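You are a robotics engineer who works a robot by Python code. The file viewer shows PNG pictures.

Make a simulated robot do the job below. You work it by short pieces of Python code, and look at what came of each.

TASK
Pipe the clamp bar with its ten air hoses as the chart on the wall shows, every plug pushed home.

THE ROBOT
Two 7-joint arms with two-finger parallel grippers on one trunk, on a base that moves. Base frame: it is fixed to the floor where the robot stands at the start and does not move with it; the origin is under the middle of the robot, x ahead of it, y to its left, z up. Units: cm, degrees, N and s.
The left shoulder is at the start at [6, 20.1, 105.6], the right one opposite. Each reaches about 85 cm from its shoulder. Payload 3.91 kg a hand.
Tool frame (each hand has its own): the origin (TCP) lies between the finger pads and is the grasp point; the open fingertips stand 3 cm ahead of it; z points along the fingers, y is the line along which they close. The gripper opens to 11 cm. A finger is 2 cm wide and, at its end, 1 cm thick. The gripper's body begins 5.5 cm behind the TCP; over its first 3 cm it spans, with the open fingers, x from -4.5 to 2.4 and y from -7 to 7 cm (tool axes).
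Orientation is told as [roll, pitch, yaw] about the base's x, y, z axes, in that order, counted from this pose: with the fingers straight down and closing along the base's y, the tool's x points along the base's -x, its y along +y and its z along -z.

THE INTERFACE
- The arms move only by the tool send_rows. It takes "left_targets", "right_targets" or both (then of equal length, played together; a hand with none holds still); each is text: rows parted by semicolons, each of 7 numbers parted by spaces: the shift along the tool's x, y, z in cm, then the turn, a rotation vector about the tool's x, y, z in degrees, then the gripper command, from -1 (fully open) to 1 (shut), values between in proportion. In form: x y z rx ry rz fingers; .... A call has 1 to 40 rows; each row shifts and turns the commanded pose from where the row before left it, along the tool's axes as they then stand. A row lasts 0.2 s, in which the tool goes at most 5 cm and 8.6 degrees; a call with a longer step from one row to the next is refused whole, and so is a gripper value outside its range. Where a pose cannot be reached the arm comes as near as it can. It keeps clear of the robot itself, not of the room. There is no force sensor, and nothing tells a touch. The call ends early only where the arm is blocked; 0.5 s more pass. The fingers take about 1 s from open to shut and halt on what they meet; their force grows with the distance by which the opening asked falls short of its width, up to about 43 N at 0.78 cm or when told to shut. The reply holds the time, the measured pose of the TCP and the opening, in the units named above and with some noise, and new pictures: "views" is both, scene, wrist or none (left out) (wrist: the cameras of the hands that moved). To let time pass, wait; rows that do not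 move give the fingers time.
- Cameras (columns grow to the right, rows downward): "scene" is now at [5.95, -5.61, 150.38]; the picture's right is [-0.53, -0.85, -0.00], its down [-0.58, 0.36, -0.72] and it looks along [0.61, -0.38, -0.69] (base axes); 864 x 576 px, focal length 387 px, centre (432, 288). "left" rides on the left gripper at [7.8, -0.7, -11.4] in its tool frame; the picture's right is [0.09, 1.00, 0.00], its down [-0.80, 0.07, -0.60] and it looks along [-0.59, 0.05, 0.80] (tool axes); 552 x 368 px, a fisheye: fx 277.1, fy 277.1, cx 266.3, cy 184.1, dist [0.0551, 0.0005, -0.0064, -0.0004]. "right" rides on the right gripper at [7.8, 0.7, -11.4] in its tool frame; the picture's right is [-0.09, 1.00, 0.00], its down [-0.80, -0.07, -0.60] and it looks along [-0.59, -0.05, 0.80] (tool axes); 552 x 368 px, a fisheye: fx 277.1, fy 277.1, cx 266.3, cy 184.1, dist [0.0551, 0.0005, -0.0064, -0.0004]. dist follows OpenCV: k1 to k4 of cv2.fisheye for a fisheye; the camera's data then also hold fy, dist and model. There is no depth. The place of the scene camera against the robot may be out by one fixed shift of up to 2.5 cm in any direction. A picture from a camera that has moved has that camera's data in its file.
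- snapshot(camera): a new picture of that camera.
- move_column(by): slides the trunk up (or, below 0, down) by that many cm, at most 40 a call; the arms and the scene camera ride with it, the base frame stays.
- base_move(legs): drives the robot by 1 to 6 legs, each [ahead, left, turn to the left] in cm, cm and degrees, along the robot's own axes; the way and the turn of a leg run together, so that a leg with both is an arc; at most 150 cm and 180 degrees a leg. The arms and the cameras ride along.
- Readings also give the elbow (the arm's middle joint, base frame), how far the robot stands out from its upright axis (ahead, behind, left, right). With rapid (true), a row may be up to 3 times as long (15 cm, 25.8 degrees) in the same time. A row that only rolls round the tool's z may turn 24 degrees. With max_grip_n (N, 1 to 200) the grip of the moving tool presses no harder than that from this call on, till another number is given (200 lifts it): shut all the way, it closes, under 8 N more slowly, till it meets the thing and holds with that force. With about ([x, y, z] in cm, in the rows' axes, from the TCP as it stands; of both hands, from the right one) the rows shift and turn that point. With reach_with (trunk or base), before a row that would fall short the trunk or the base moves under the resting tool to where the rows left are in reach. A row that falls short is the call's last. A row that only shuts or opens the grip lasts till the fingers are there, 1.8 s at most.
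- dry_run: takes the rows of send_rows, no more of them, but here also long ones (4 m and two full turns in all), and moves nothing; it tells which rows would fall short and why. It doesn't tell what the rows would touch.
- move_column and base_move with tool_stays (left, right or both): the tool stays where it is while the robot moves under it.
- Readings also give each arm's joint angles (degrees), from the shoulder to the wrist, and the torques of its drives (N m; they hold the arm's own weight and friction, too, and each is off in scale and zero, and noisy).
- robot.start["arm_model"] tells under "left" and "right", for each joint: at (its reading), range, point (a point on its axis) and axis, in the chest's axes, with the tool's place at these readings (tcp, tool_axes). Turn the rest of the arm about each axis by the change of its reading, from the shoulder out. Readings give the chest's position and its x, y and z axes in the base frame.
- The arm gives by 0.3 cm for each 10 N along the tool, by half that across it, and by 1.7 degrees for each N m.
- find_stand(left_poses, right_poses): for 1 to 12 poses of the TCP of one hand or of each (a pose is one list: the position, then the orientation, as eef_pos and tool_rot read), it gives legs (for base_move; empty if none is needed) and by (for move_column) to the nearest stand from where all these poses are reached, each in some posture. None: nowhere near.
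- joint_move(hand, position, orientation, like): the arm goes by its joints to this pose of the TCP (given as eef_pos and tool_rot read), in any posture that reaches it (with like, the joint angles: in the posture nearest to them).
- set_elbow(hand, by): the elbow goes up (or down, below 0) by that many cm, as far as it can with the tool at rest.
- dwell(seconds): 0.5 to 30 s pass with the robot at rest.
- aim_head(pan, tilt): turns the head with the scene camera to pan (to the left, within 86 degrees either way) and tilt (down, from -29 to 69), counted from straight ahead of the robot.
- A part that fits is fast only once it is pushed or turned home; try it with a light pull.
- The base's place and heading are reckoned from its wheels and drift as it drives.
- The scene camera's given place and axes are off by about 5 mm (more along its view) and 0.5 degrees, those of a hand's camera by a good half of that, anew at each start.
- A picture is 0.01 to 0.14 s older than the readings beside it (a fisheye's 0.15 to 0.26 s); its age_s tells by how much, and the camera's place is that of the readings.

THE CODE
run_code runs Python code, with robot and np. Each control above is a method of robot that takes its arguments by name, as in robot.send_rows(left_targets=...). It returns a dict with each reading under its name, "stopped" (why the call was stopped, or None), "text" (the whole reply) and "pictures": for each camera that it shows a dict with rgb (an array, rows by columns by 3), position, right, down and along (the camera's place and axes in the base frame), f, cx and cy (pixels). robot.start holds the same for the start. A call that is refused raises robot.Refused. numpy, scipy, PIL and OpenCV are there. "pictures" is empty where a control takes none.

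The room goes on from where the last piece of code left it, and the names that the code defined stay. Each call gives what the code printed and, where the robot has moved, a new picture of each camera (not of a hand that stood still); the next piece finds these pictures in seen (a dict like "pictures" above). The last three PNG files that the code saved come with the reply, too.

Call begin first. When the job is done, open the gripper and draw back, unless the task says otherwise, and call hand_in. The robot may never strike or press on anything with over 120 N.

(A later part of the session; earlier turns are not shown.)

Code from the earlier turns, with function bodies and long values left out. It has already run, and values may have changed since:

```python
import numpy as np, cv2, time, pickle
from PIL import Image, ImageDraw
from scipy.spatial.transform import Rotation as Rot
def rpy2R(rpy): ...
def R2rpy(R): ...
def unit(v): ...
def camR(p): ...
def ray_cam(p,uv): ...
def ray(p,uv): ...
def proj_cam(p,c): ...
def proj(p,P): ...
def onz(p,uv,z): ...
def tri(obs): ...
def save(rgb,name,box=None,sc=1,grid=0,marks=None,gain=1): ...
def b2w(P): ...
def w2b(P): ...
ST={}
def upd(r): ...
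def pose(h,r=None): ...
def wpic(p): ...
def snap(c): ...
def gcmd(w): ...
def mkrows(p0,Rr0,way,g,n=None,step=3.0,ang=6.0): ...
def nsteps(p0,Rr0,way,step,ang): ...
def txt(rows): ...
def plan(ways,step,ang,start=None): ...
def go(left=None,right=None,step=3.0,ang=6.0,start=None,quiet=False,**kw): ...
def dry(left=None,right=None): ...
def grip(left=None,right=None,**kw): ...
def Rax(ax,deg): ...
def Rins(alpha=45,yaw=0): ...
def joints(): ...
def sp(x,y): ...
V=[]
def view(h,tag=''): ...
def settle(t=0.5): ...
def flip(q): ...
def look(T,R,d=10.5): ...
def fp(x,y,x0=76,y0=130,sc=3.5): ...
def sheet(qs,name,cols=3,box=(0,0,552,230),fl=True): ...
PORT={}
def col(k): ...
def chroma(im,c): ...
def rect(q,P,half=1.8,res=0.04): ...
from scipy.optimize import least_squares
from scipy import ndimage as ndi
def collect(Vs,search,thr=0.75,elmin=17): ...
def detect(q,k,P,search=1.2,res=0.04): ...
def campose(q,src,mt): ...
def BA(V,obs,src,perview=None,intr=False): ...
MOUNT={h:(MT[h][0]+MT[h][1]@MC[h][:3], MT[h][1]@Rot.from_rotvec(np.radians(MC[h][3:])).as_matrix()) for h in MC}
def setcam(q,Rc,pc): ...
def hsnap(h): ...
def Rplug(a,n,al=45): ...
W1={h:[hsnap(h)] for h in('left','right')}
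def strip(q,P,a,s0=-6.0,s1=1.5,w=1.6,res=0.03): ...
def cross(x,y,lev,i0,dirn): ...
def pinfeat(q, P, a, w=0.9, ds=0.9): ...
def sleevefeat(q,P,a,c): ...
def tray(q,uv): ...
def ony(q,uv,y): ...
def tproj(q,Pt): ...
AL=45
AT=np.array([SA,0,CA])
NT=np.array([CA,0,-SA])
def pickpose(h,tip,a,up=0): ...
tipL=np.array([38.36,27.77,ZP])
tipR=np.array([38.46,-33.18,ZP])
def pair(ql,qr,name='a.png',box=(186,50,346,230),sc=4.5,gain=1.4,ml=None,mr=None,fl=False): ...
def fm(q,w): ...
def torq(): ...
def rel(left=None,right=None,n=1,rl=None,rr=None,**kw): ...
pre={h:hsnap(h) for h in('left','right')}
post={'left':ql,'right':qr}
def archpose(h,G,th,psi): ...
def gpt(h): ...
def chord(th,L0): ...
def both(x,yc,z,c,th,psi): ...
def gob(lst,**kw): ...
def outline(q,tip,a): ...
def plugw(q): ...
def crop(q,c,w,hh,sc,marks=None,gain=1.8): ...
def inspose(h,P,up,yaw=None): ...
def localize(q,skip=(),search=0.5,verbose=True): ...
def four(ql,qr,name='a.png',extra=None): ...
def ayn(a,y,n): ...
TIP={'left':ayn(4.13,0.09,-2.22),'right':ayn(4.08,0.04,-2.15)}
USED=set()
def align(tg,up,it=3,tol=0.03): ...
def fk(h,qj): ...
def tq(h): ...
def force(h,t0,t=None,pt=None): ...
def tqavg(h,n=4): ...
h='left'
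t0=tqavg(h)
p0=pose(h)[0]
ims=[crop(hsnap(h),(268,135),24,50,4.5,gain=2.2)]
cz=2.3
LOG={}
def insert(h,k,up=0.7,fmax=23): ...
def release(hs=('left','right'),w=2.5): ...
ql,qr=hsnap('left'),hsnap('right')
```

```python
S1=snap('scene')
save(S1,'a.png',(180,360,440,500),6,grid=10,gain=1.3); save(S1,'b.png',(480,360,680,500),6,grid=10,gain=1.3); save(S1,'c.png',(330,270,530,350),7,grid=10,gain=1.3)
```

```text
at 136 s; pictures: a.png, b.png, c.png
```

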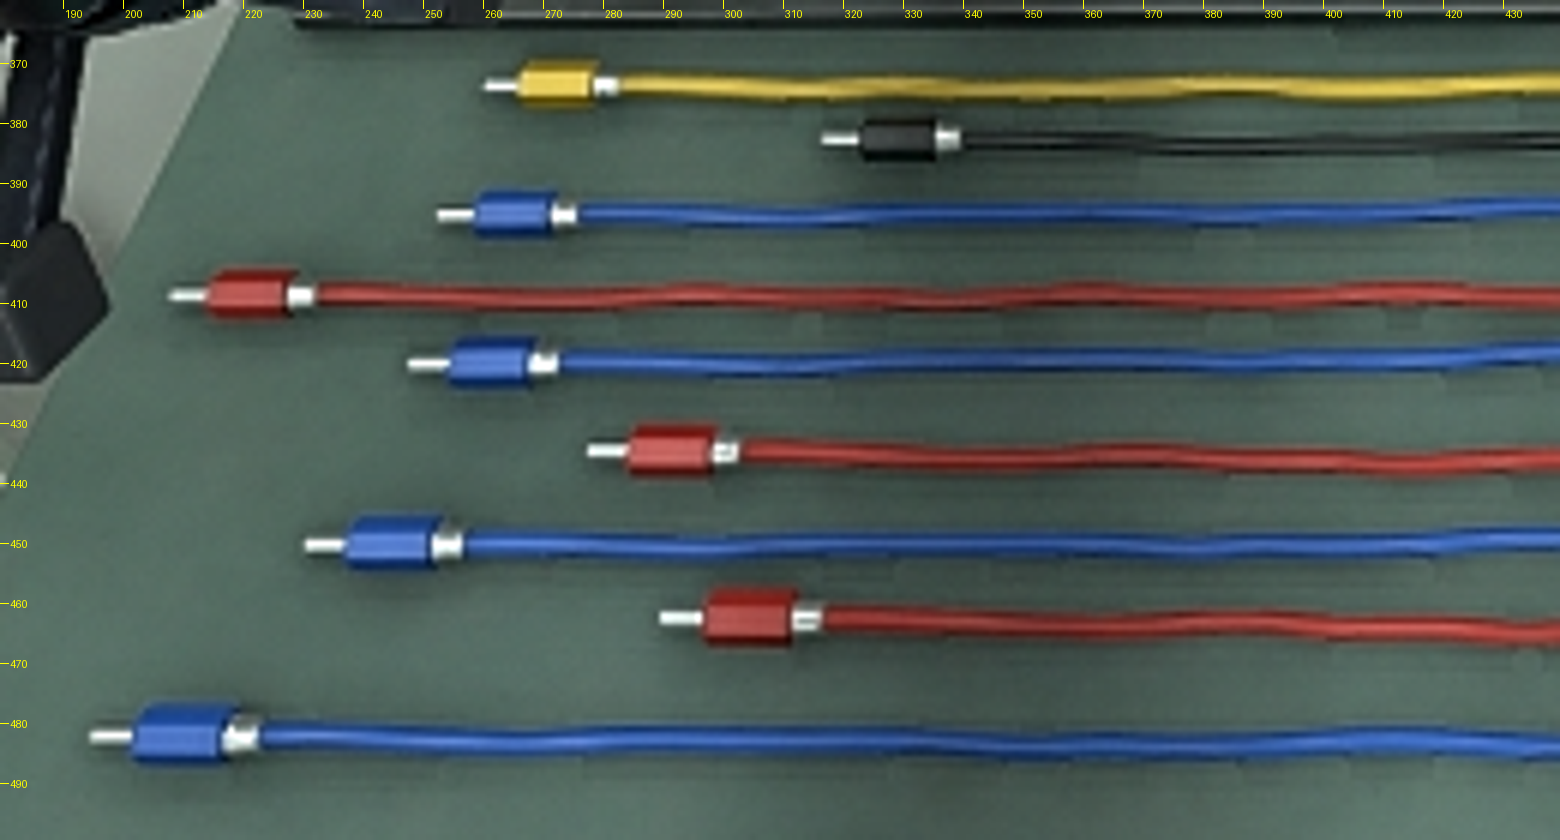

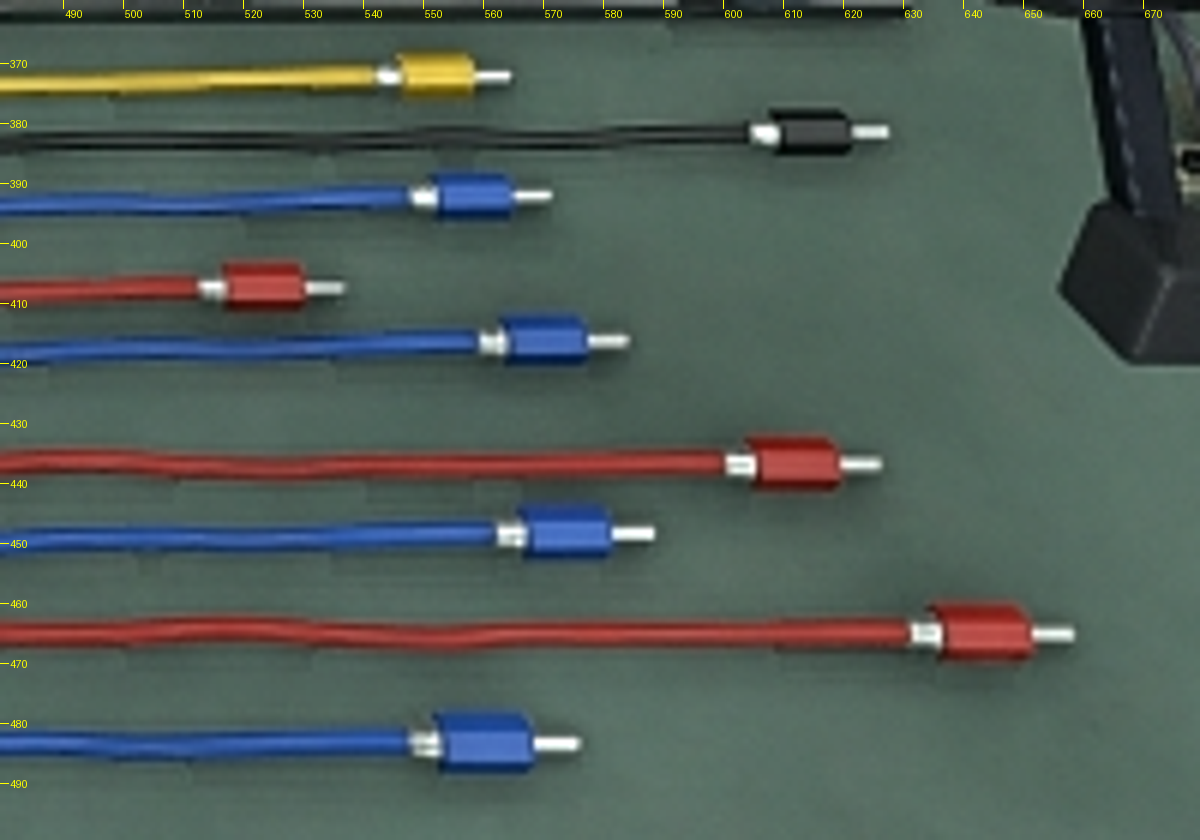

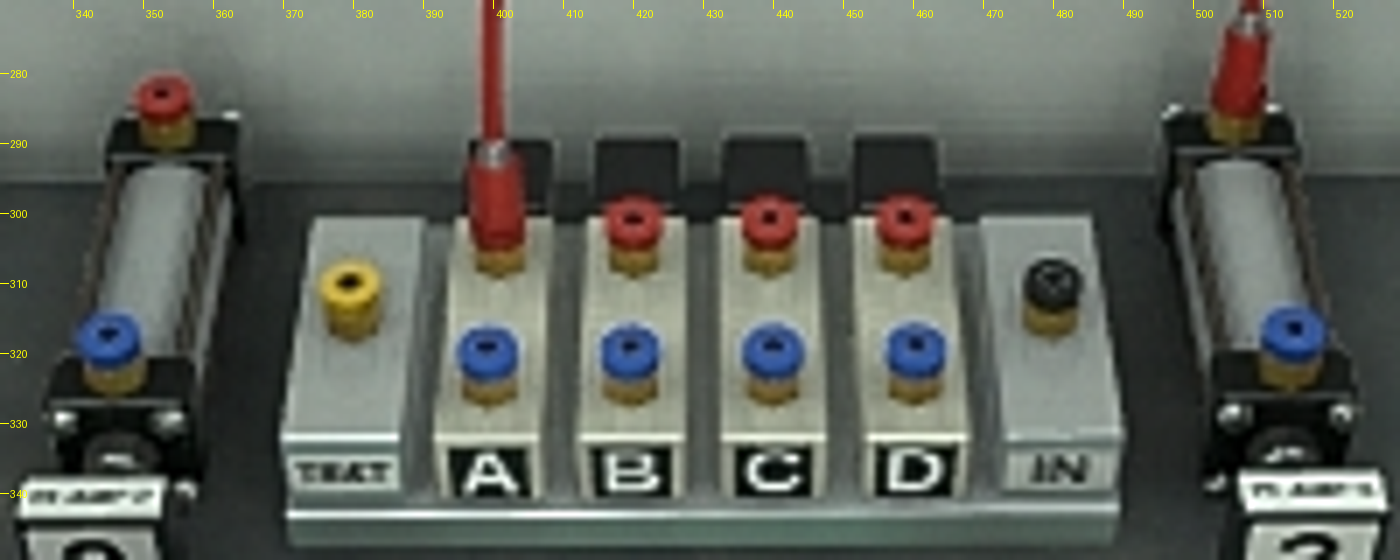

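```python
def u(x,y,x0,y0,sc): return (x0+x/sc-.5,y0+y/sc-.5)
pp={'2r':(163,94),'2b':(107,334),'T':(350,282),'Br':(633,219),'Cr':(769,218),'Dr':(905,217),'Ab':(487,347),'Bb':(631,347),'Cb':(773,346),'Db':(916,345),'I':(1052,280),'3b':(1295,328)}
P3=[PORT[k] for k in pp]+[[38.35,27.8,85.75],[38.46,-33.22,85.75]]; P2=[u(*pp[k],330,270,7) for k in pp]+[(256.5,499.5),(649.5,498)]
def f(e):
    R=Rot.from_rotvec(np.radians(e[3:])).as_matrix()@camR(S1)
    r=(proj_cam(S1,(np.array(P3)-S1['position']-e[:3])@R)-np.array(P2))/0.2; r[-2:]/=4
    return np.r_[r.ravel(),e[:3]/2,e[3:]/0.5]
sol=least_squares(f,np.zeros(6)); SE=sol.x; print(SE,sol.fun[:-6]*0.2)
def ssnap():
    q=snap('scene'); return setcam(q,Rot.from_rotvec(np.radians(SE[3:])).as_matrix()@camR(q),q['position']+SE[:3])
S2=ssnap()
HO={}
for n,c,l,r_ in [('y','y',(484,86),(512,76)),('k','k',(821,139),(889,132)),('b4','b',(437,215),(552,196)),('r4','r',(169,295),(345,288)),('b3','b',(407,364),(629,341)),('r3','r',(587,451),(881,464)),('b2','b',(304,545),(655,534)),('r2','r',(659,618),(1075,634)),('b1','b',(89,737),(581,744))]:
    HO[n]=dict(c=c,left=onz(S2,u(*l,180,360,6),85.75),right=onz(S2,u(*r_,480,360,6),85.75)); print(n,HO[n]['left'],HO[n]['right'],np.linalg.norm(HO[n]['left']-HO[n]['right']))
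ZP=85.75
def findplug(q,tip,a,c,search=0.9):
    # rectify on the bench plane and match the sleeve
    a=np.array(a,float); t=np.cross(a,[0,0,1.]); res=0.03
    S=np.arange(-4.5-search,0.3+search,res); T=np.arange(-1.1-search,1.1+search,res)
    uv=proj(q,np.array([tip[0],tip[1],ZP])+S[:,None,None]*a+T[None,:,None]*t).astype(np.float32)
    im=cv2.remap(q['rgb'],uv[...,0],uv[...,1],cv2.INTER_CUBIC).astype(np.float32); sm=im.sum(2)+20
    if c=='k': ch=-np.log(im.mean(2)+10)-6*(im[...,1]-im[...,0])/sm
    else: ch=chroma(im,c)/sm
    s=np.arange(-4.5,0.3,res); tt=np.arange(-1.1,1.1,res); SS,TT=np.meshgrid(s,tt,indexing='ij')
    Tm=ndi.gaussian_filter(((SS<-1.32)&(SS>-3.76)&(abs(TT)<0.7)).astype(np.float32),1.5)
    m=cv2.matchTemplate(ch.astype(np.float32),Tm,cv2.TM_CCOEFF_NORMED); i,j=np.unravel_index(np.argmax(m),m.shape)
    return np.array([tip[0],tip[1],ZP])+(S[i]-s[0])*a+(T[j]-tt[0])*t,float(m[i,j])
for h,tp,a in(('left',tipL,[0,1,0]),('right',tipR,[0,-1,0])):
    for q in W1[h][1:]+[pre[h]]: print(h,findplug(q,tp,a,'r'))
print(findplug(W1['right'][-1],HO['k']['right'],[0,-1,0],'k'),findplug(W1['right'][-1],HO['r2']['right'],[0,-1,0],'r'),findplug(W1['left'][-1],HO['y']['left'],[0,1,0],'y'),findplug(W1['left'][-1],HO['b2']['left'],[0,1,0],'b'))
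```

```text
[ 0.19 -1.72 -0.44  0.11 -0.12 -0.16] [-0.08 -0.12  0.14  0.07 -0.14  0.1   0.05 -0.03  0.08  0.01  0.11  0.07 -0.06  0.06 -0.18 -0.03 -0.02 -0.    0.01  0.04  0.27 -0.13 -0.1   0.06 -0.15 -0.07
 -0.08 -0.24]
y [61.68 34.77 85.75] [ 61.83 -26.14  85.75] 60.918854047583025
k [59.56 23.09 85.75] [ 59.58 -37.87  85.75] 60.96315221280313
b4 [56.77 34.66 85.75] [ 57.22 -26.23  85.75] 60.89410480416863
r4 [53.98 41.97 85.75] [ 53.99 -18.97  85.75] 60.936652231378986
b3 [51.65 33.81 85.75] [ 52.17 -27.2   85.75] 61.00739965893686
r3 [48.87 27.58 85.75] [ 48.25 -33.35  85.75] 60.93313887526848
b2 [46.1  34.77 85.75] [ 46.2  -26.17  85.75] 60.94288483783096
r2 [44.01 24.15 85.75] [ 43.35 -36.84  85.75] 60.996477951108254
b1 [40.9  38.5  85.75] [ 40.51 -22.48  85.75] 60.97927454310653
left (array([38.45, 27.83, 85.75]), 0.9615840911865234)
left (array([38.42, 27.77, 85.75]), 0.9525574445724487)
left (array([38.45, 27.74, 85.75]), 0.9639859795570374)
left (array([38.48, 27.83, 85.75]), 0.9581243991851807)
left (array([38.51, 27.83, 85.75]), 0.9512934684753418)
right (array([ 38.49, -33.36,  85.75]), 0.9677136540412903)
right (array([ 38.49, -33.24,  85.75]), 0.9437799453735352)
right (array([ 38.49, -33.42,  85.75]), 0.9618708491325378)
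right (array([ 38.64, -33.18,  85.75]), 0.9617238640785217)
right (array([ 38.52, -33.21,  85.75]), 0.9600604772567749)
(array([ 58.68, -37.78,  85.75]), 0.7597177028656006) (array([ 43.53, -36.84,  85.75]), 0.9426020383834839) (array([61.38, 34.89, 85.75]), 0.7897421717643738) (array([46.28, 35.04, 85.75]), 0.8854904770851135)
at 136 s; pictures: none, as the robot has not moved
```

```python
for q in V:
    setcam(q,q['R']@MOUNT[q['cam']][1],q['tcp']+q['R']@MOUNT[q['cam']][0])
VR=[q for q in V if q['cam']=='right']
def zoom(q,P,hw=45,sc=5.5,gain=1.5,marks=None):
    c=proj(q,np.array(P,float)); x0=int(np.clip(c[0]-hw,0,q['rgb'].shape[1]-2*hw)); y0=int(np.clip(c[1]-hw,0,q['rgb'].shape[0]-2*hw))
    return np.array(save(q,None,(x0,y0,x0+2*hw,y0+2*hw),sc,grid=10,gain=gain,marks=marks))
Image.fromarray(np.hstack([zoom(VR[i],[65,-16.6,88.5]) for i in(0,11,1)])).save('a.png')
```

```text
at 136 s; pictures: a.png
```

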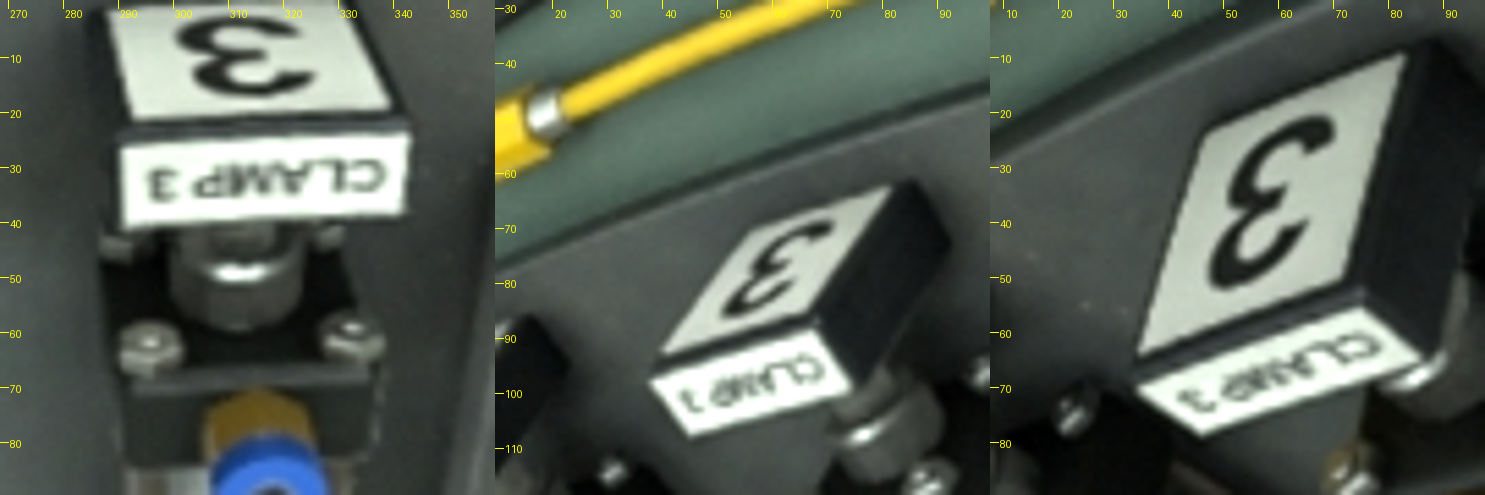

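```python
print(tri([(VR[0],(290.3,26.3)),(VR[11],(37.5,97.5)),(VR[1],(33.5,69.5))]))
print(tri([(VR[0],(342.8,23.8)),(VR[11],(67.5,88.3)),(VR[1],(74.5,55.3))]))
print('plate edge',onz(VR[11],(55,60.5),85.8),onz(VR[11],(55,58.5),85.05), onz(S2,(430,363.5),85.05),onz(S2,(430,361),85.8))
print('rod base',onz(S2,(678,375),85.05),onz(S2,(693,402),85.05))
```

```text
(array([ 65.83, -18.73,  90.27]), [array([-0.2, -0.7]), array([-0.9,  0.3]), array([ 1.4, -0.2])])
(array([ 65.81, -14.65,  90.29]), [array([-0.1, -0.3]), array([-1. ,  0.4]), array([ 1.4, -0.6])])
plate edge [ 64.7  -18.17  85.8 ] [ 64.79 -18.72  85.05] [64.6   0.85 85.05] [64.67  0.85 85.8 ]
rod base [ 61.55 -48.97  85.05] [ 55.45 -48.91  85.05]
at 136 s; pictures: none, as the robot has not moved
```

```python
HS=('left','right'); AX={'left':np.array([0,1.,0]),'right':np.array([0,-1.,0])}
YC={'left':0.09,'right':0.04}
TIP0=ayn(4.12,0,-2.18)
def pickpose(h,tip,a,up=0):
    R=Rplug(a,[0,0,1],AL); return (np.array([tip[0],tip[1],ZP+up])-R@(TIP0+np.array([0,YC[h],0])),R)
def hover(n,w=2.2,first=True):
    H=HO[n]; grip(left=w,right=w)
    if first:
        ws={h:[pickpose(h,H[h],AX[h],11),pickpose(h,H[h],AX[h],2.5)] for h in HS}
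        if not go(**ws,step=2.5,ang=6): return False
    settle(); Q={}
    for h in HS:
        q=hsnap(h); Q[h]=q; t,s=findplug(q,H[h],AX[h],H['c']); uv,d=pinfeat(q,t,AX[h],w=0.6,ds=0.4); X=onz(q,uv,ZP)
        print(h,'prior',H[h],'sleeve',t,round(s,2),'pin',X)
        t[0]=(t[0]+X[0])/2; H[h+'_m']=t
    pair(Q['left'],Q['right'],ml=outline(Q['left'],H['left_m'],AX['left']),mr=outline(Q['right'],H['right_m'],AX['right'])); joints(); return True
hover('r2',2.0)
```

```text
left at [43.96 19.82 90.14] err [ 0.05 -0.21 -0.29] rot err [ 0.1  -0.21  0.09] open 2.04
right at [ 43.23 -32.9   90.47] err [-0.16 -0.18  0.04] rot err [-0.1   0.14 -0.24] open 2.01
left prior [44.01 24.15 85.75] sleeve [44.19 24.12 85.75] 0.96 pin [44.07 24.01 85.75]
right prior [ 43.35 -36.84  85.75] sleeve [ 43.44 -36.99  85.75] 0.95 pin [ 43.33 -36.91  85.75]
left [-16.6, 47.4, 13.4, 116.3, -62.7, 81.3, -11.0] elbow [ 37.55  23.45 129.75]
right [-22.4, 35.2, -27.6, 126.7, -73.4, 52.6, -26.9] elbow [ 32.24 -20.42 134.12]
at 143 s; pictures: scene, right, left, a.png
```

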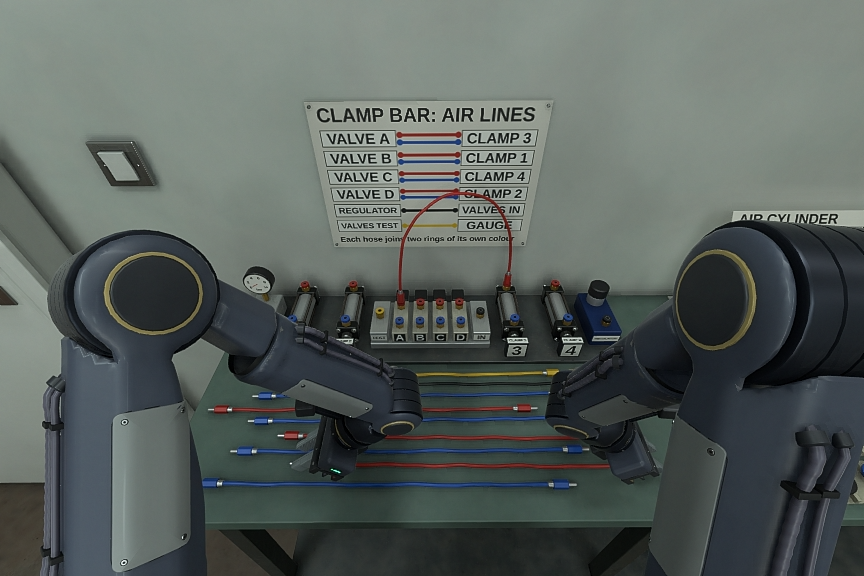

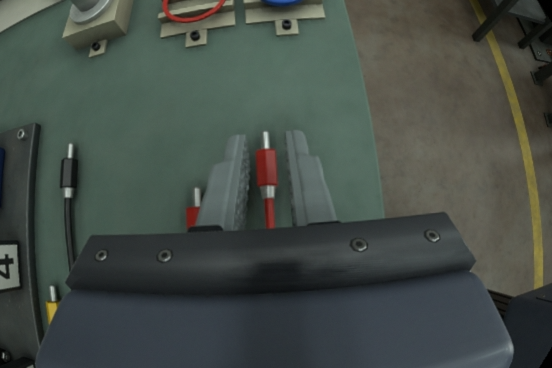

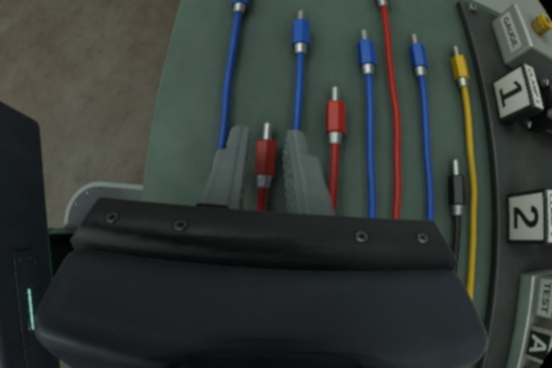

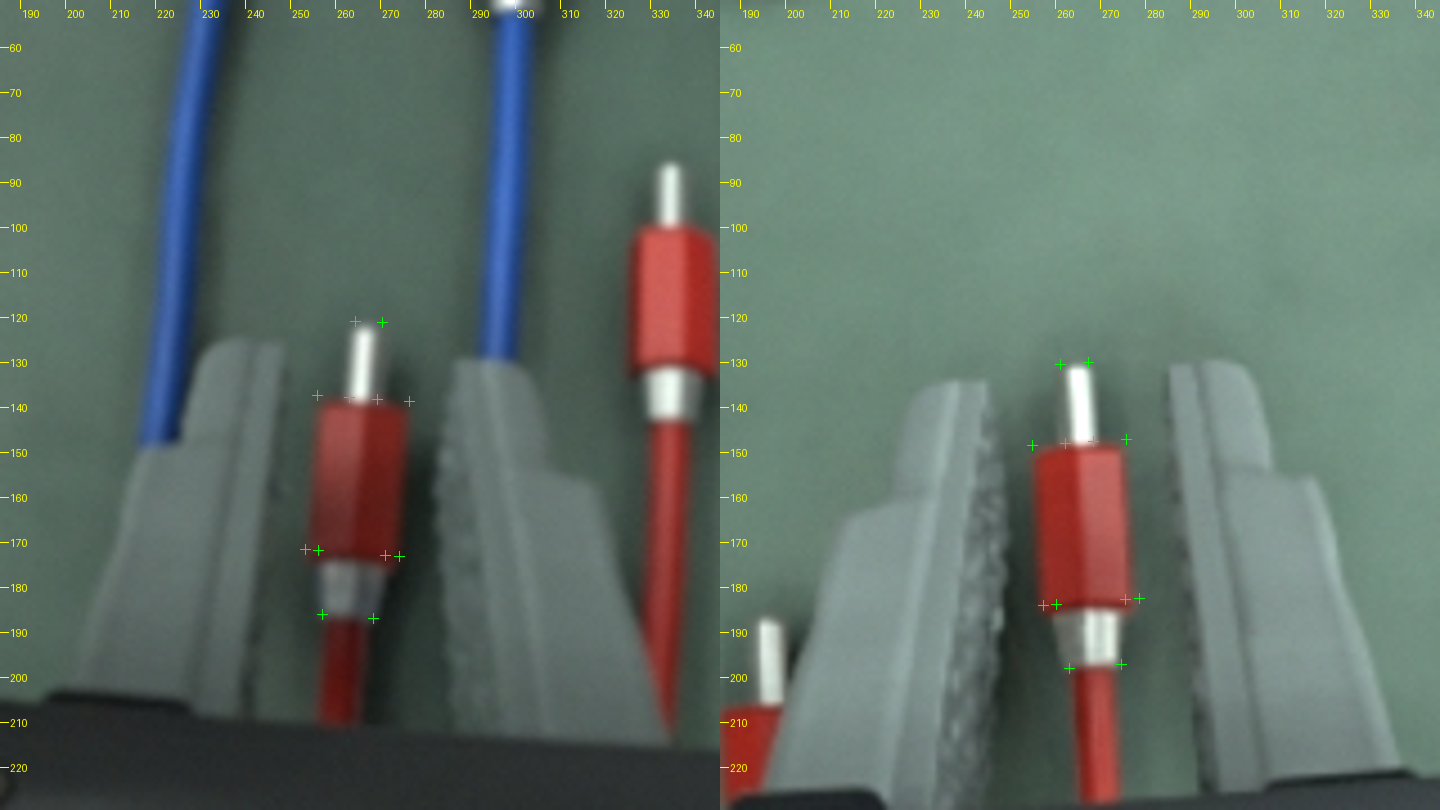

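```python
FT=np.array([-1.,0,3])
def descend(n,shift={}):
    H=HO[n]
    go(**{h:pickpose(h,H[h+'_m'],AX[h],0.8) for h in HS},step=1.0,quiet=True); settle()
    d={}
    for h in HS:
        q=hsnap(h); t,s=findplug(q,H[h+'_m'],AX[h],H['c'],0.5); uv,_=pinfeat(q,t,AX[h],w=0.55,ds=0.3); X=onz(q,uv,ZP); t[0]=(t[0]+X[0])/2
        d[h]=pickpose(h,t,AX[h],0.8)[0]-q['tcp']; d[h][0]+=shift.get(h,0); d[h][2]=0; print(h,'corr',d[h],round(s,2))
    rel(**d); settle()
    t0={h:tq(h) for h in HS}
    rel(**{h:[0,0,88.15-pose(h)[0][2]] for h in HS},n=2)
    todo=set(HS); Fz={}
    for i in range(10):
        for h in list(todo):
            Fz[h]=force(h,t0[h],pt=FT)[2]
            if Fz[h]>1.5: todo.discard(h); print(h,'touch',round(Fz[h],1),'z',pose(h)[0][2])
        if not todo: break
        rel(**{h:[0,0,-0.1] for h in todo})
    rel(**{h:[0,0,min(0.25,max(0,Fz[h])*0.045+0.02)] for h in HS}); settle()
    print({h:(round(pose(h)[0][2],2),force(h,t0[h],pt=FT)) for h in HS})
    return not todo and all(pose(h)[0][2]<88.2 for h in HS)
NN={'left':-2.22,'right':-2.15}
def ferrule_end(q,tp,a,c):
    im,S,T,t=strip(q,tp,a,-5.6,-3.4,0.12); g=im.min(2).mean(1); i=int(np.argmin(abs(S+4.25)))
    return cross(S,g,(g[i]+g[:10].mean())/2,i,-1), cross(S,g,(g[i]+g[-4:].mean())/2,i,1)
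def inhand(q):
    h=q['cam']; Xt=ayn(4.1,YC[h],NN[h]); tp=q['tcp']+q['R']@Xt; a=q['R']@AT
    uv,d=pinfeat(q,tp,a,w=0.5,ds=0.4); fe=ferrule_end(q,tp,a,None)
    return ayn(4.1+d['se']+0.07,YC[h],NN[h]),d,fe
for h in HS:
    X,d,fe=inhand(post[h]); print('first',h,X@AT,d['se']-fe[0],d['se']-fe[1],d['tc'])
def close(n):
    print('open',grip(left=0,right=0)); settle()
    for h in HS:
        q=hsnap(h); post[h]=q; TIP[h],d,fe=inhand(q); print(h,'a %.2f len %.3f %.3f tc %.2f'%(TIP[h]@AT,d['se']-fe[0],d['se']-fe[1],d['tc']))
    pair(post['left'],post['right'],ml=outline(post['left'],*plugw(post['left'])),mr=outline(post['right'],*plugw(post['right'])))
if descend('r2',{'left':-0.4}): close('r2')
```

```text
first left 4.147443175473491 4.500893171500748 3.6718639083168623 0.07373795434607287
first right 4.084089672895597 4.493103486986917 3.692969388157961 -0.058308721385750766
left corr [-0.37  0.01  0.  ] 0.95
right corr [-0.07  0.    0.  ] 0.97
right touch 2.3 z 87.78999999999999
left touch 6.4 z 87.86999999999999
{'left': (np.float64(87.95), array([ 0.36,  0.39, -0.39])), 'right': (np.float64(87.83), array([ 0.27,  0.02, -0.01]))}
open (1.34, 1.34)
left a 4.13 len 4.552 3.688 tc 0.13
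right a 4.23 len 4.494 3.707 tc -0.09
at 152 s; pictures: scene, right, left, a.png
```

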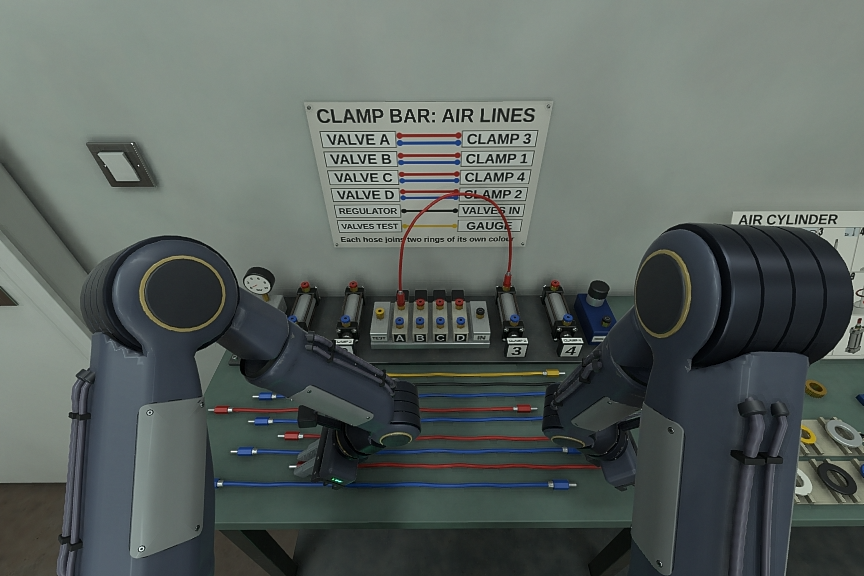

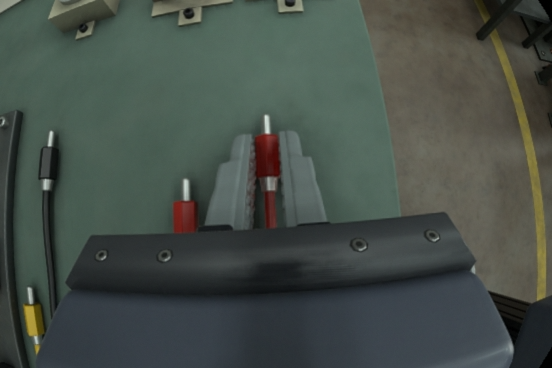

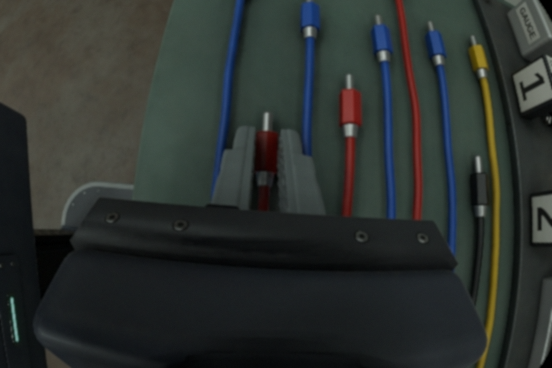

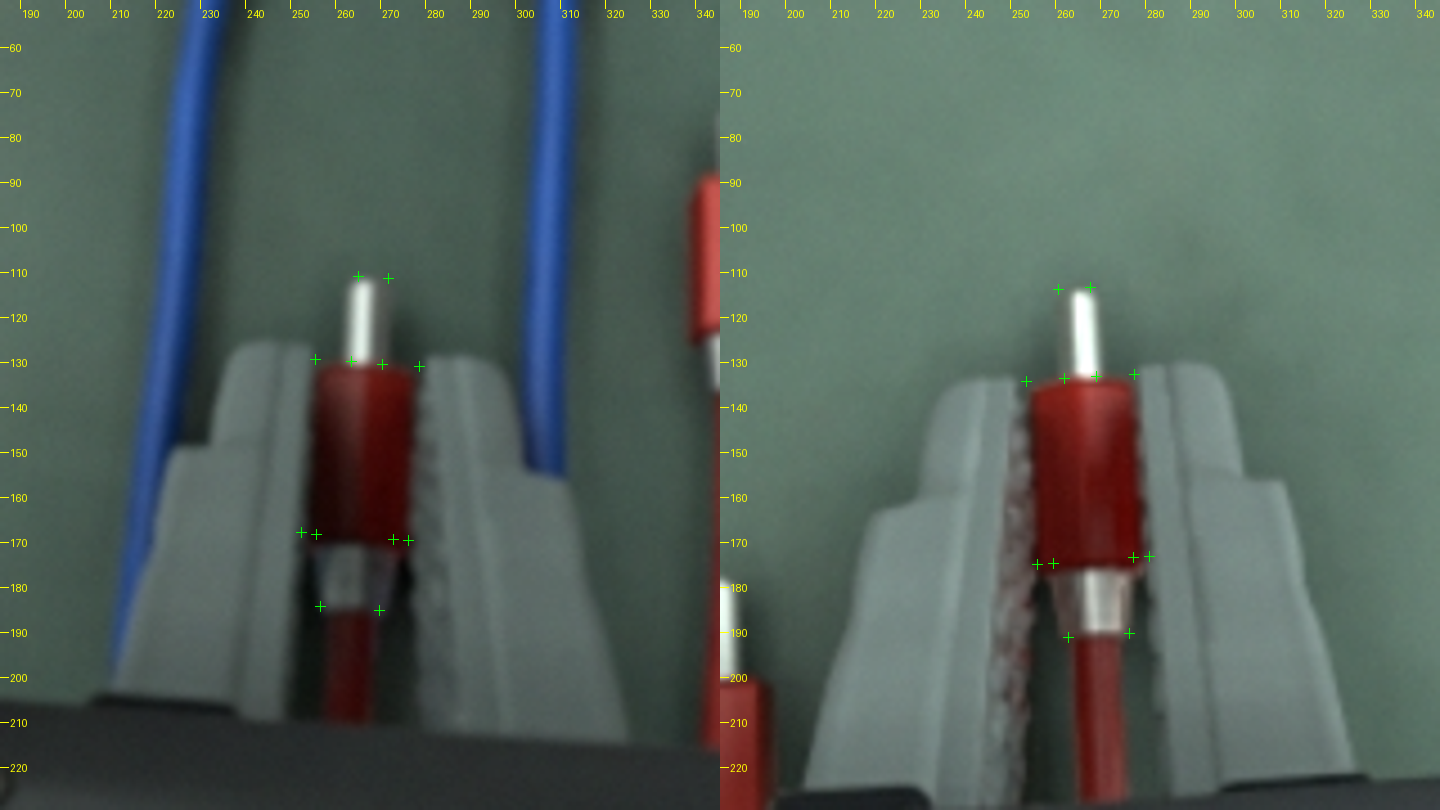

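```python
def arch(tg):
    gl,gr=gpt('left'),gpt('right'); LH=gl[1]-gr[1]; yc=(gl[1]+gr[1])/2; x=(gl[0]+gr[0])/2; dx=(gl[0]-gr[0])/2
    yt=(PORT[tg['left']][1]+PORT[tg['right']][1])/2; ct=PORT[tg['left']][1]-PORT[tg['right']][1]
    first=(archpose('left',gl+[0,-0.2,3],0,0),archpose('right',gr+[0,0.2,3],0,0))
    L=lambda f,a,b:a+(b-a)*f
    lst=[first,both(x,yc,95,LH-1.0,10,0),both(L(.1,x,58),L(.1,yc,yt),98,chord(25,LH)-0.8,25,10),both(L(.3,x,58),L(.3,yc,yt),100,chord(45,LH)-1,45,25),
         both(L(.6,x,58),L(.65,yc,yt),101,chord(68,LH)-2,68,48)]
    if not gob(lst,step=2,ang=5,quiet=True): return False
    def at(h,x,c,up):
        s=1 if h=='left' else -1
        return inspose(h,[x,yt+s*c/2,92.2],up)
    ok=go(**{h:[at(h,58,max(30,ct),6),at(h,62,ct,4)] for h in HS},step=2,ang=5); settle(); joints()
    print('open',ST['left_opening'],ST['right_opening'])
    return ok
TG={'left':'2r','right':'Dr'}
YAW={'left':-20,'right':20}
arch(TG)
ql,qr=localize(hsnap('left'),USED),localize(hsnap('right'),USED); four(ql,qr)
```

```text
left at [ 59.84  19.28 100.41] err [-0.05  0.2   0.08] rot err [ 0.33  0.09 -0.02] open 1.34
right at [ 59.91  -6.03 100.35] err [-0.09  0.15 -0.08] rot err [ 0.2  -0.35  0.27] open 1.34
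left [-9.4, 18.8, -7.7, 118.0, -22.3, 1.8, -2.7] elbow [ 24.66  31.42 136.43]
right [-41.3, 27.9, -30.5, 116.7, -23.9, -1.8, 15.1] elbow [ 26.   -18.41 137.13]
open 1.34 1.34
no ports
no ports
at 160 s; pictures: scene, right, left, a.png
```

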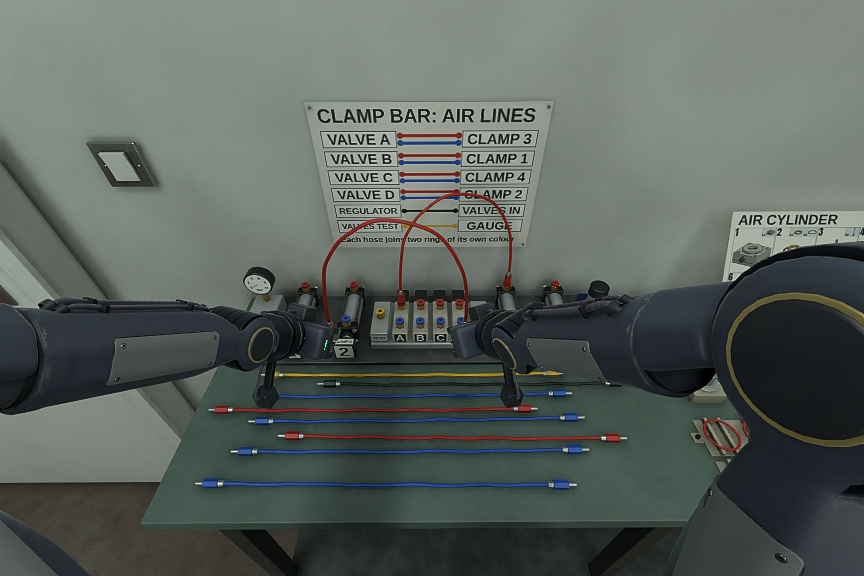

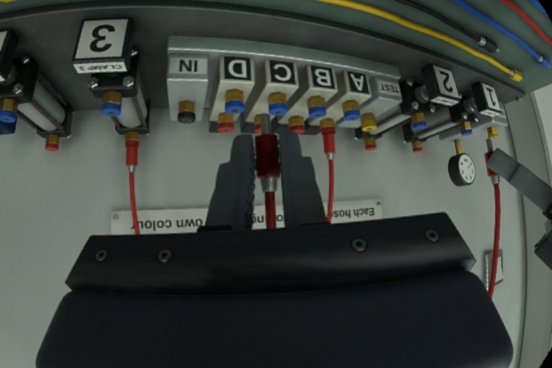

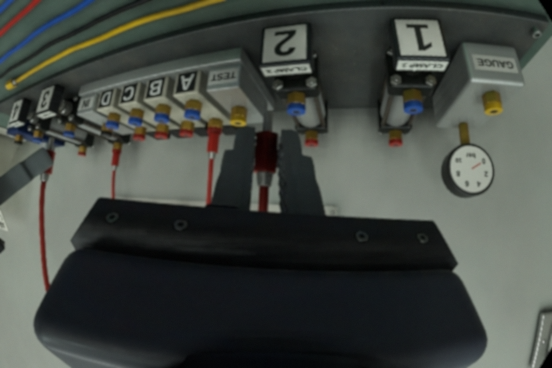

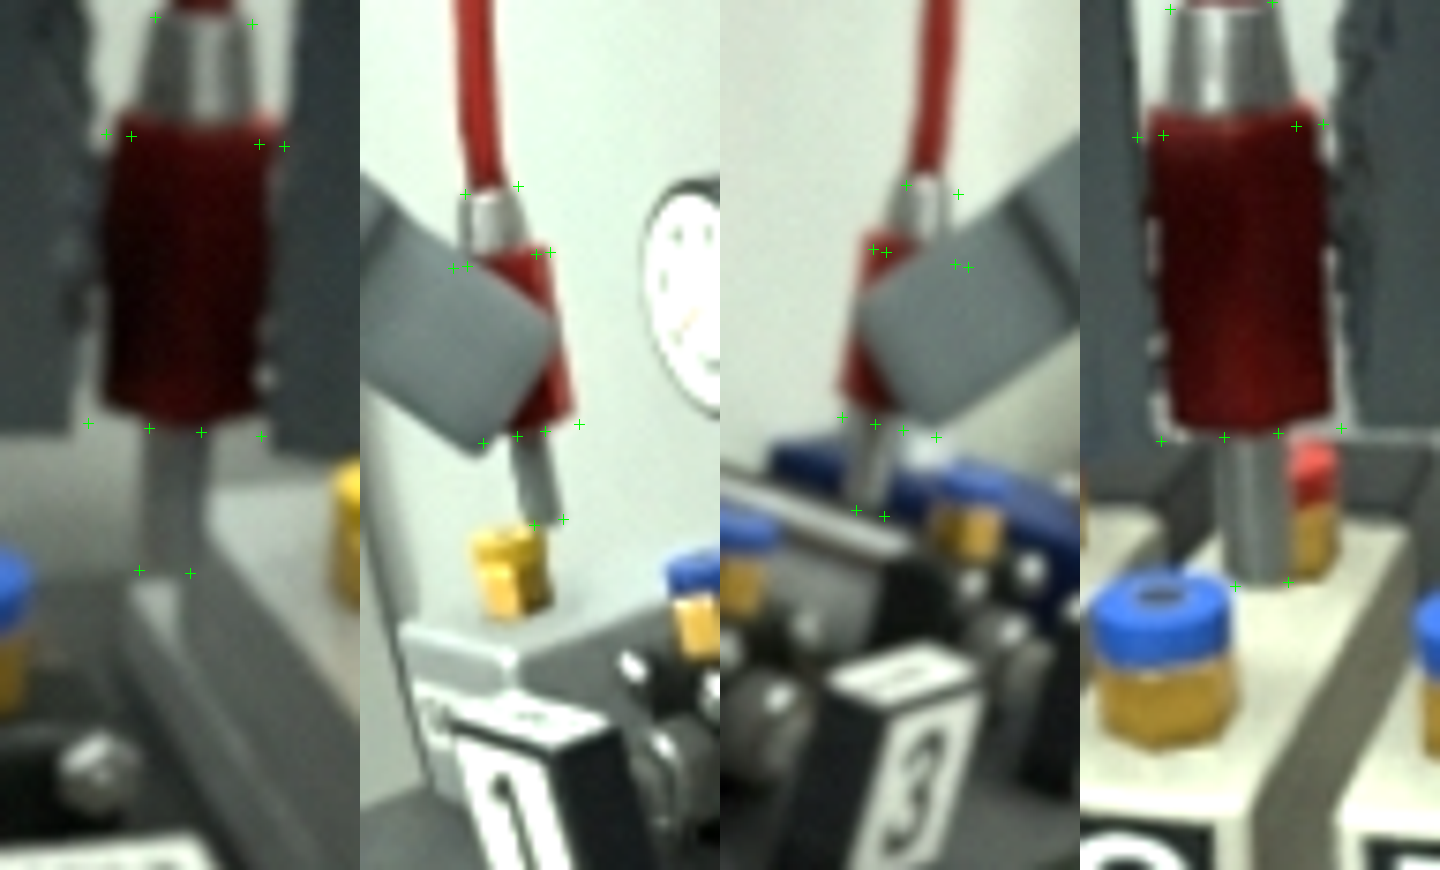

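```python
for q in(ql,qr):
    print(q['position'])
    for k in PORT:
        d=detect(q,k,PORT[k],1.2)
        if d: print(k,round(d[1],2),round(d[2]),d[4]-PORT[k], d[0]-proj(q,PORT[k]))
```

```text
[ 46.8   23.49 103.19]
G 0.59 22 [0.24 0.2  0.  ] [0.73 1.13]
1b 0.73 24 [0.22 0.15 0.  ] [1.12 1.02]
2b 0.63 24 [0.17 0.08 0.  ] [1.16 0.69]
T 0.58 21 [0.16 0.04 0.  ] [0.9  0.49]
Cb 0.08 18 [0.03 0.02 0.  ] [0.25 0.06]
Bb 0.15 19 [0.1  0.02 0.  ] [0.65 0.29]
Ab 0.31 21 [0.08 0.07 0.  ] [0.91 0.21]
[ 47.33  -9.91 102.42]
I 0.42 22 [-0.07  0.08  0.  ] [ 0.78 -0.26]
Dr 0.52 19 [-0.12  0.06  0.  ] [ 0.67 -0.35]
Db 0.71 23 [-0.08  0.06  0.  ] [ 0.84 -0.3 ]
Cb 0.73 22 [-0.06  0.04  0.  ] [ 0.6  -0.22]
3b 0.78 22 [-0.05  0.09  0.  ] [ 0.85 -0.26]
Bb 0.57 21 [-0.06  0.02  0.  ] [ 0.49 -0.22]
Ab 0.49 20 [-0.04  0.03  0.  ] [ 0.45 -0.1 ]
at 160 s; pictures: none, as the robot has not moved
```

```python
def approach(tg):
    ok=go(**{h:[inspose(h,PORT[tg[h]]-[4,0,0],3.0),inspose(h,PORT[tg[h]],2.5)] for h in HS},step=1.5,quiet=True); settle()
    if not ok: return None
    d={}
    for h in HS:
        q=localize(hsnap(h),USED,search=0.7); d[h]=PORT[tg[h]]+[0,0,0.7]-plugw(q)[0]
    rel(**d,n=3); settle()
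    Q=align(tg,0.7,it=2,tol=0.05); four(Q['left'],Q['right'],extra=tg); joints(); return Q
Q=approach(TG)
```

```text
left loc [ 0.02 -0.15  0.05 -0.09  0.01 -0.07] {'1r': 0.1, '2r': 0.1, 'T': 0.2, 'Br': 0.2, 'Ab': 0.1}
right loc [ 0.   -0.02 -0.04  0.05  0.    0.03] {'I': 0.1, 'Dr': 0.1, 'Cr': 0.0, 'Db': 0.2, 'Cb': 0.0, '3b': 0.0, 'Br': 0.1, 'Bb': 0.0, 'Ab': 0.2}
left loc [ 0.13 -0.1  -0.12 -0.26 -0.13 -0.04] {'1r': 0.2, '2r': 0.7, 'T': 0.1}
right loc [ 0.02  0.01 -0.04  0.06  0.    0.04] {'I': 0.0, 'Dr': 0.2, 'Cr': 0.1, 'Db': 0.2, 'Cb': 0.0, '3b': 0.1, 'Br': 0.0, 'Bb': 0.1, 'Ab': 0.1}
left tip off [0.07 0.03 0.08] axis [ 0.41 -0.36]
right tip off [-0.05  0.03  0.05] axis [-0.1   0.03]
left tip off [-0.02  0.04 -0.05] axis [ 0.3  -0.23]
right tip off [ 0.06 -0.04 -0.05] axis [-0.09  0.04]
left tip off [-0.   -0.02  0.06] axis [ 0.31 -0.26]
right tip off [-0.04  0.07 -0.03] axis [-0.08  0.03]
left [4.2, 48.6, 8.1, 73.0, -20.5, 17.5, -11.5] elbow [ 38.91  31.48 126.34]
right [-16.0, 44.6, -8.2, 87.5, -24.8, 8.1, 8.2] elbow [ 36.89 -19.95 130.62]
at 169 s; pictures: scene, right, left, a.png
```

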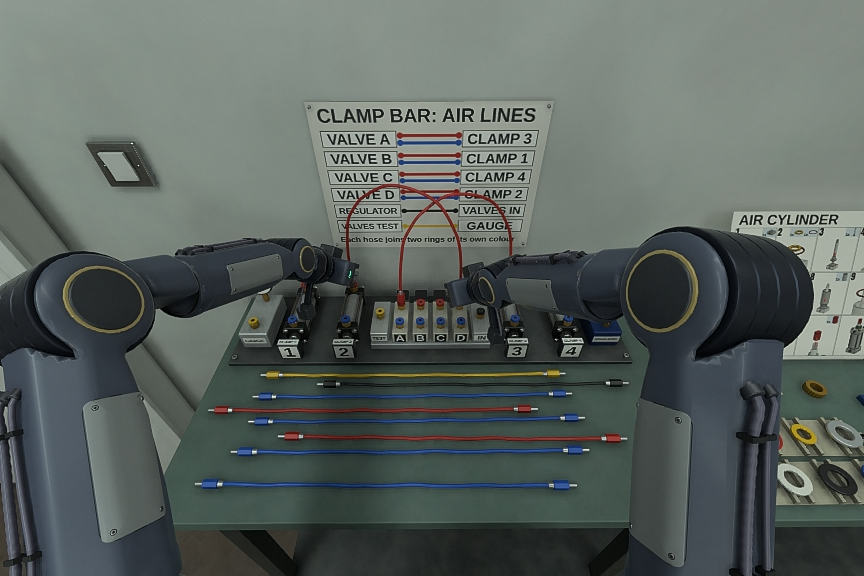

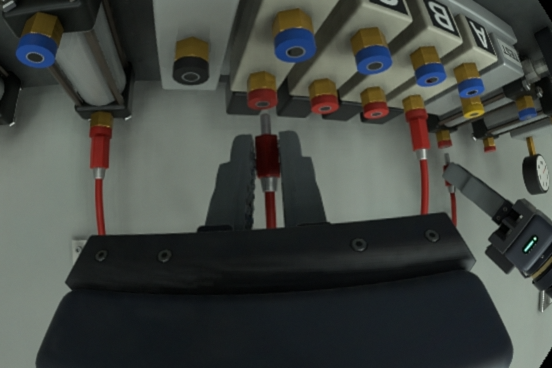

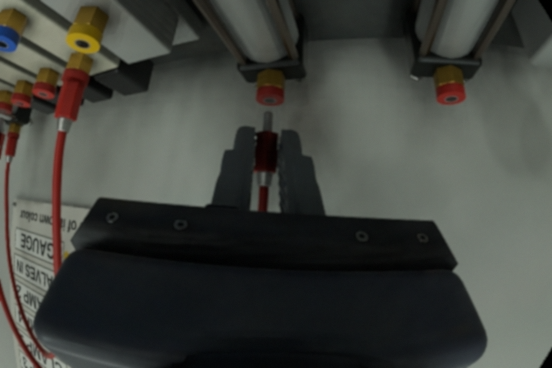

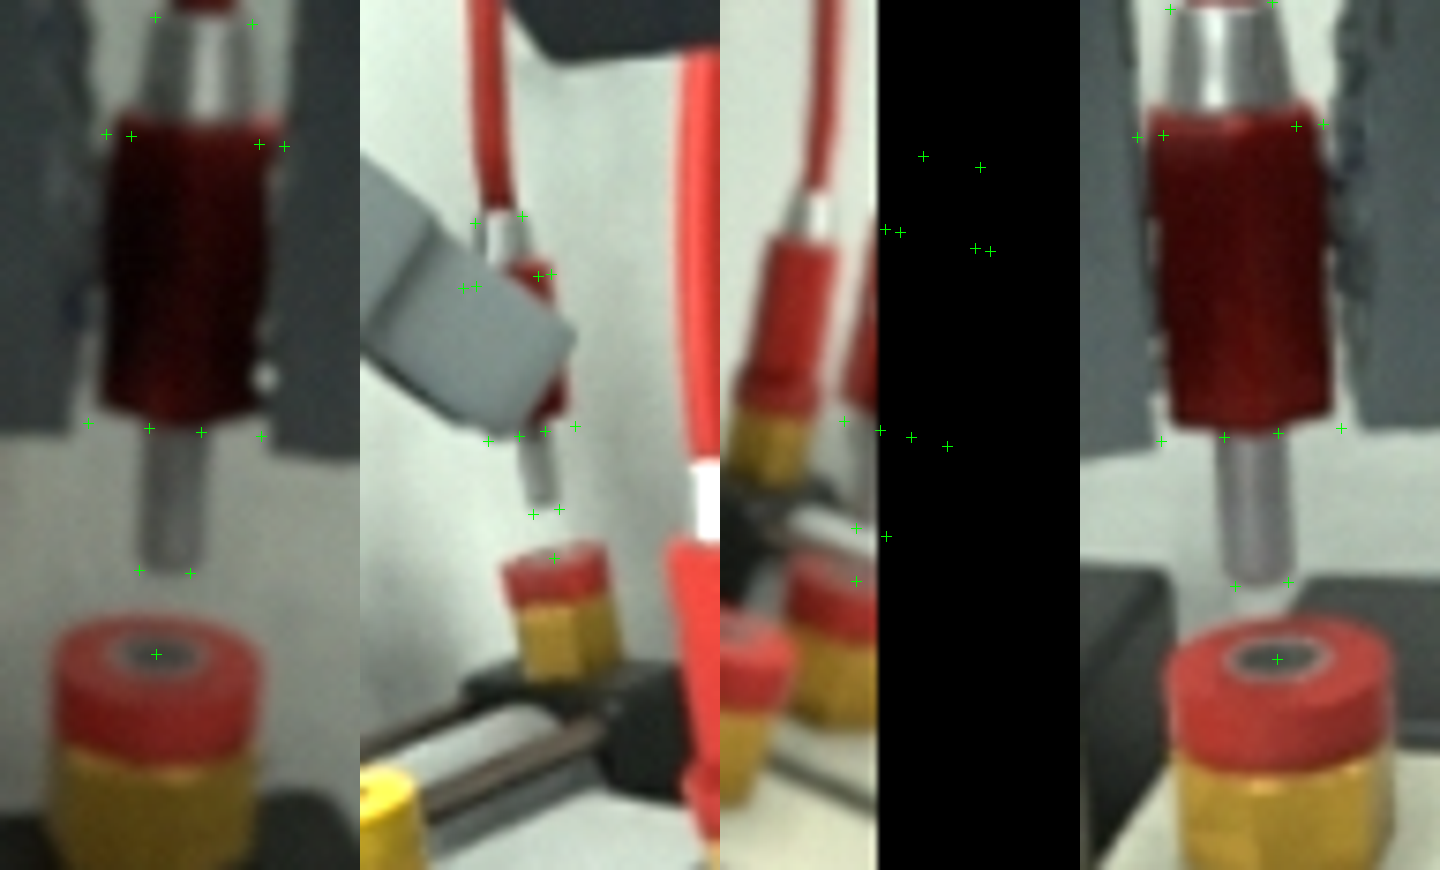

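```python
YC['left']=0.07
def trim(**d): rel(**{h:pose(h)[1]@np.array([0,v,0]) for h,v in d.items()}); settle()
trim(left=0.05,right=-0.07)
def seat(tg,hs=HS):
    res={h:insert(h,tg[h]) for h in hs}
    Image.fromarray(np.hstack(sum([LOG[tg[h]][1] for h in hs],[]))).save('a.png'); return res
res=seat(TG)
```

```text
left 2r push 25 N depth 1.60; pull -8 N depth 1.42 lat [-2.08  0.36] OK
0.5:0.48/-0 0.8:0.62/0 1.0:0.79/0 1.2:1.24/2 1.5:1.21/5 1.8:1.64/5 2.0:1.69/7 2.2:1.72/9 2.5:1.75/12 2.8:2.24/10 3.0:2.26/12 3.2:2.27/18 3.5:2.28/19 3.8:2.27/22 4.0:2.30/25 2.5:2.17/4 2.3:2.16/0 2.1:2.14/-2 1.9:2.13/-7 2.3:2.13/-3
right Dr push 27 N depth 1.59; pull -11 N depth 1.54 lat [-6.55 -2.18] OK
0.5:0.59/-2 0.8:0.74/-1 1.0:1.01/1 1.2:1.23/2 1.5:1.59/2 1.8:1.60/5 2.0:1.60/7 2.2:1.83/10 2.5:2.15/9 2.8:2.21/12 3.0:2.22/15 3.2:2.24/20 3.5:2.25/23 3.8:2.29/28 2.1:2.27/-2 1.9:2.26/-5 1.7:2.25/-9 2.4:2.25/-0
at 192 s; pictures: scene, right, left, a.png
```

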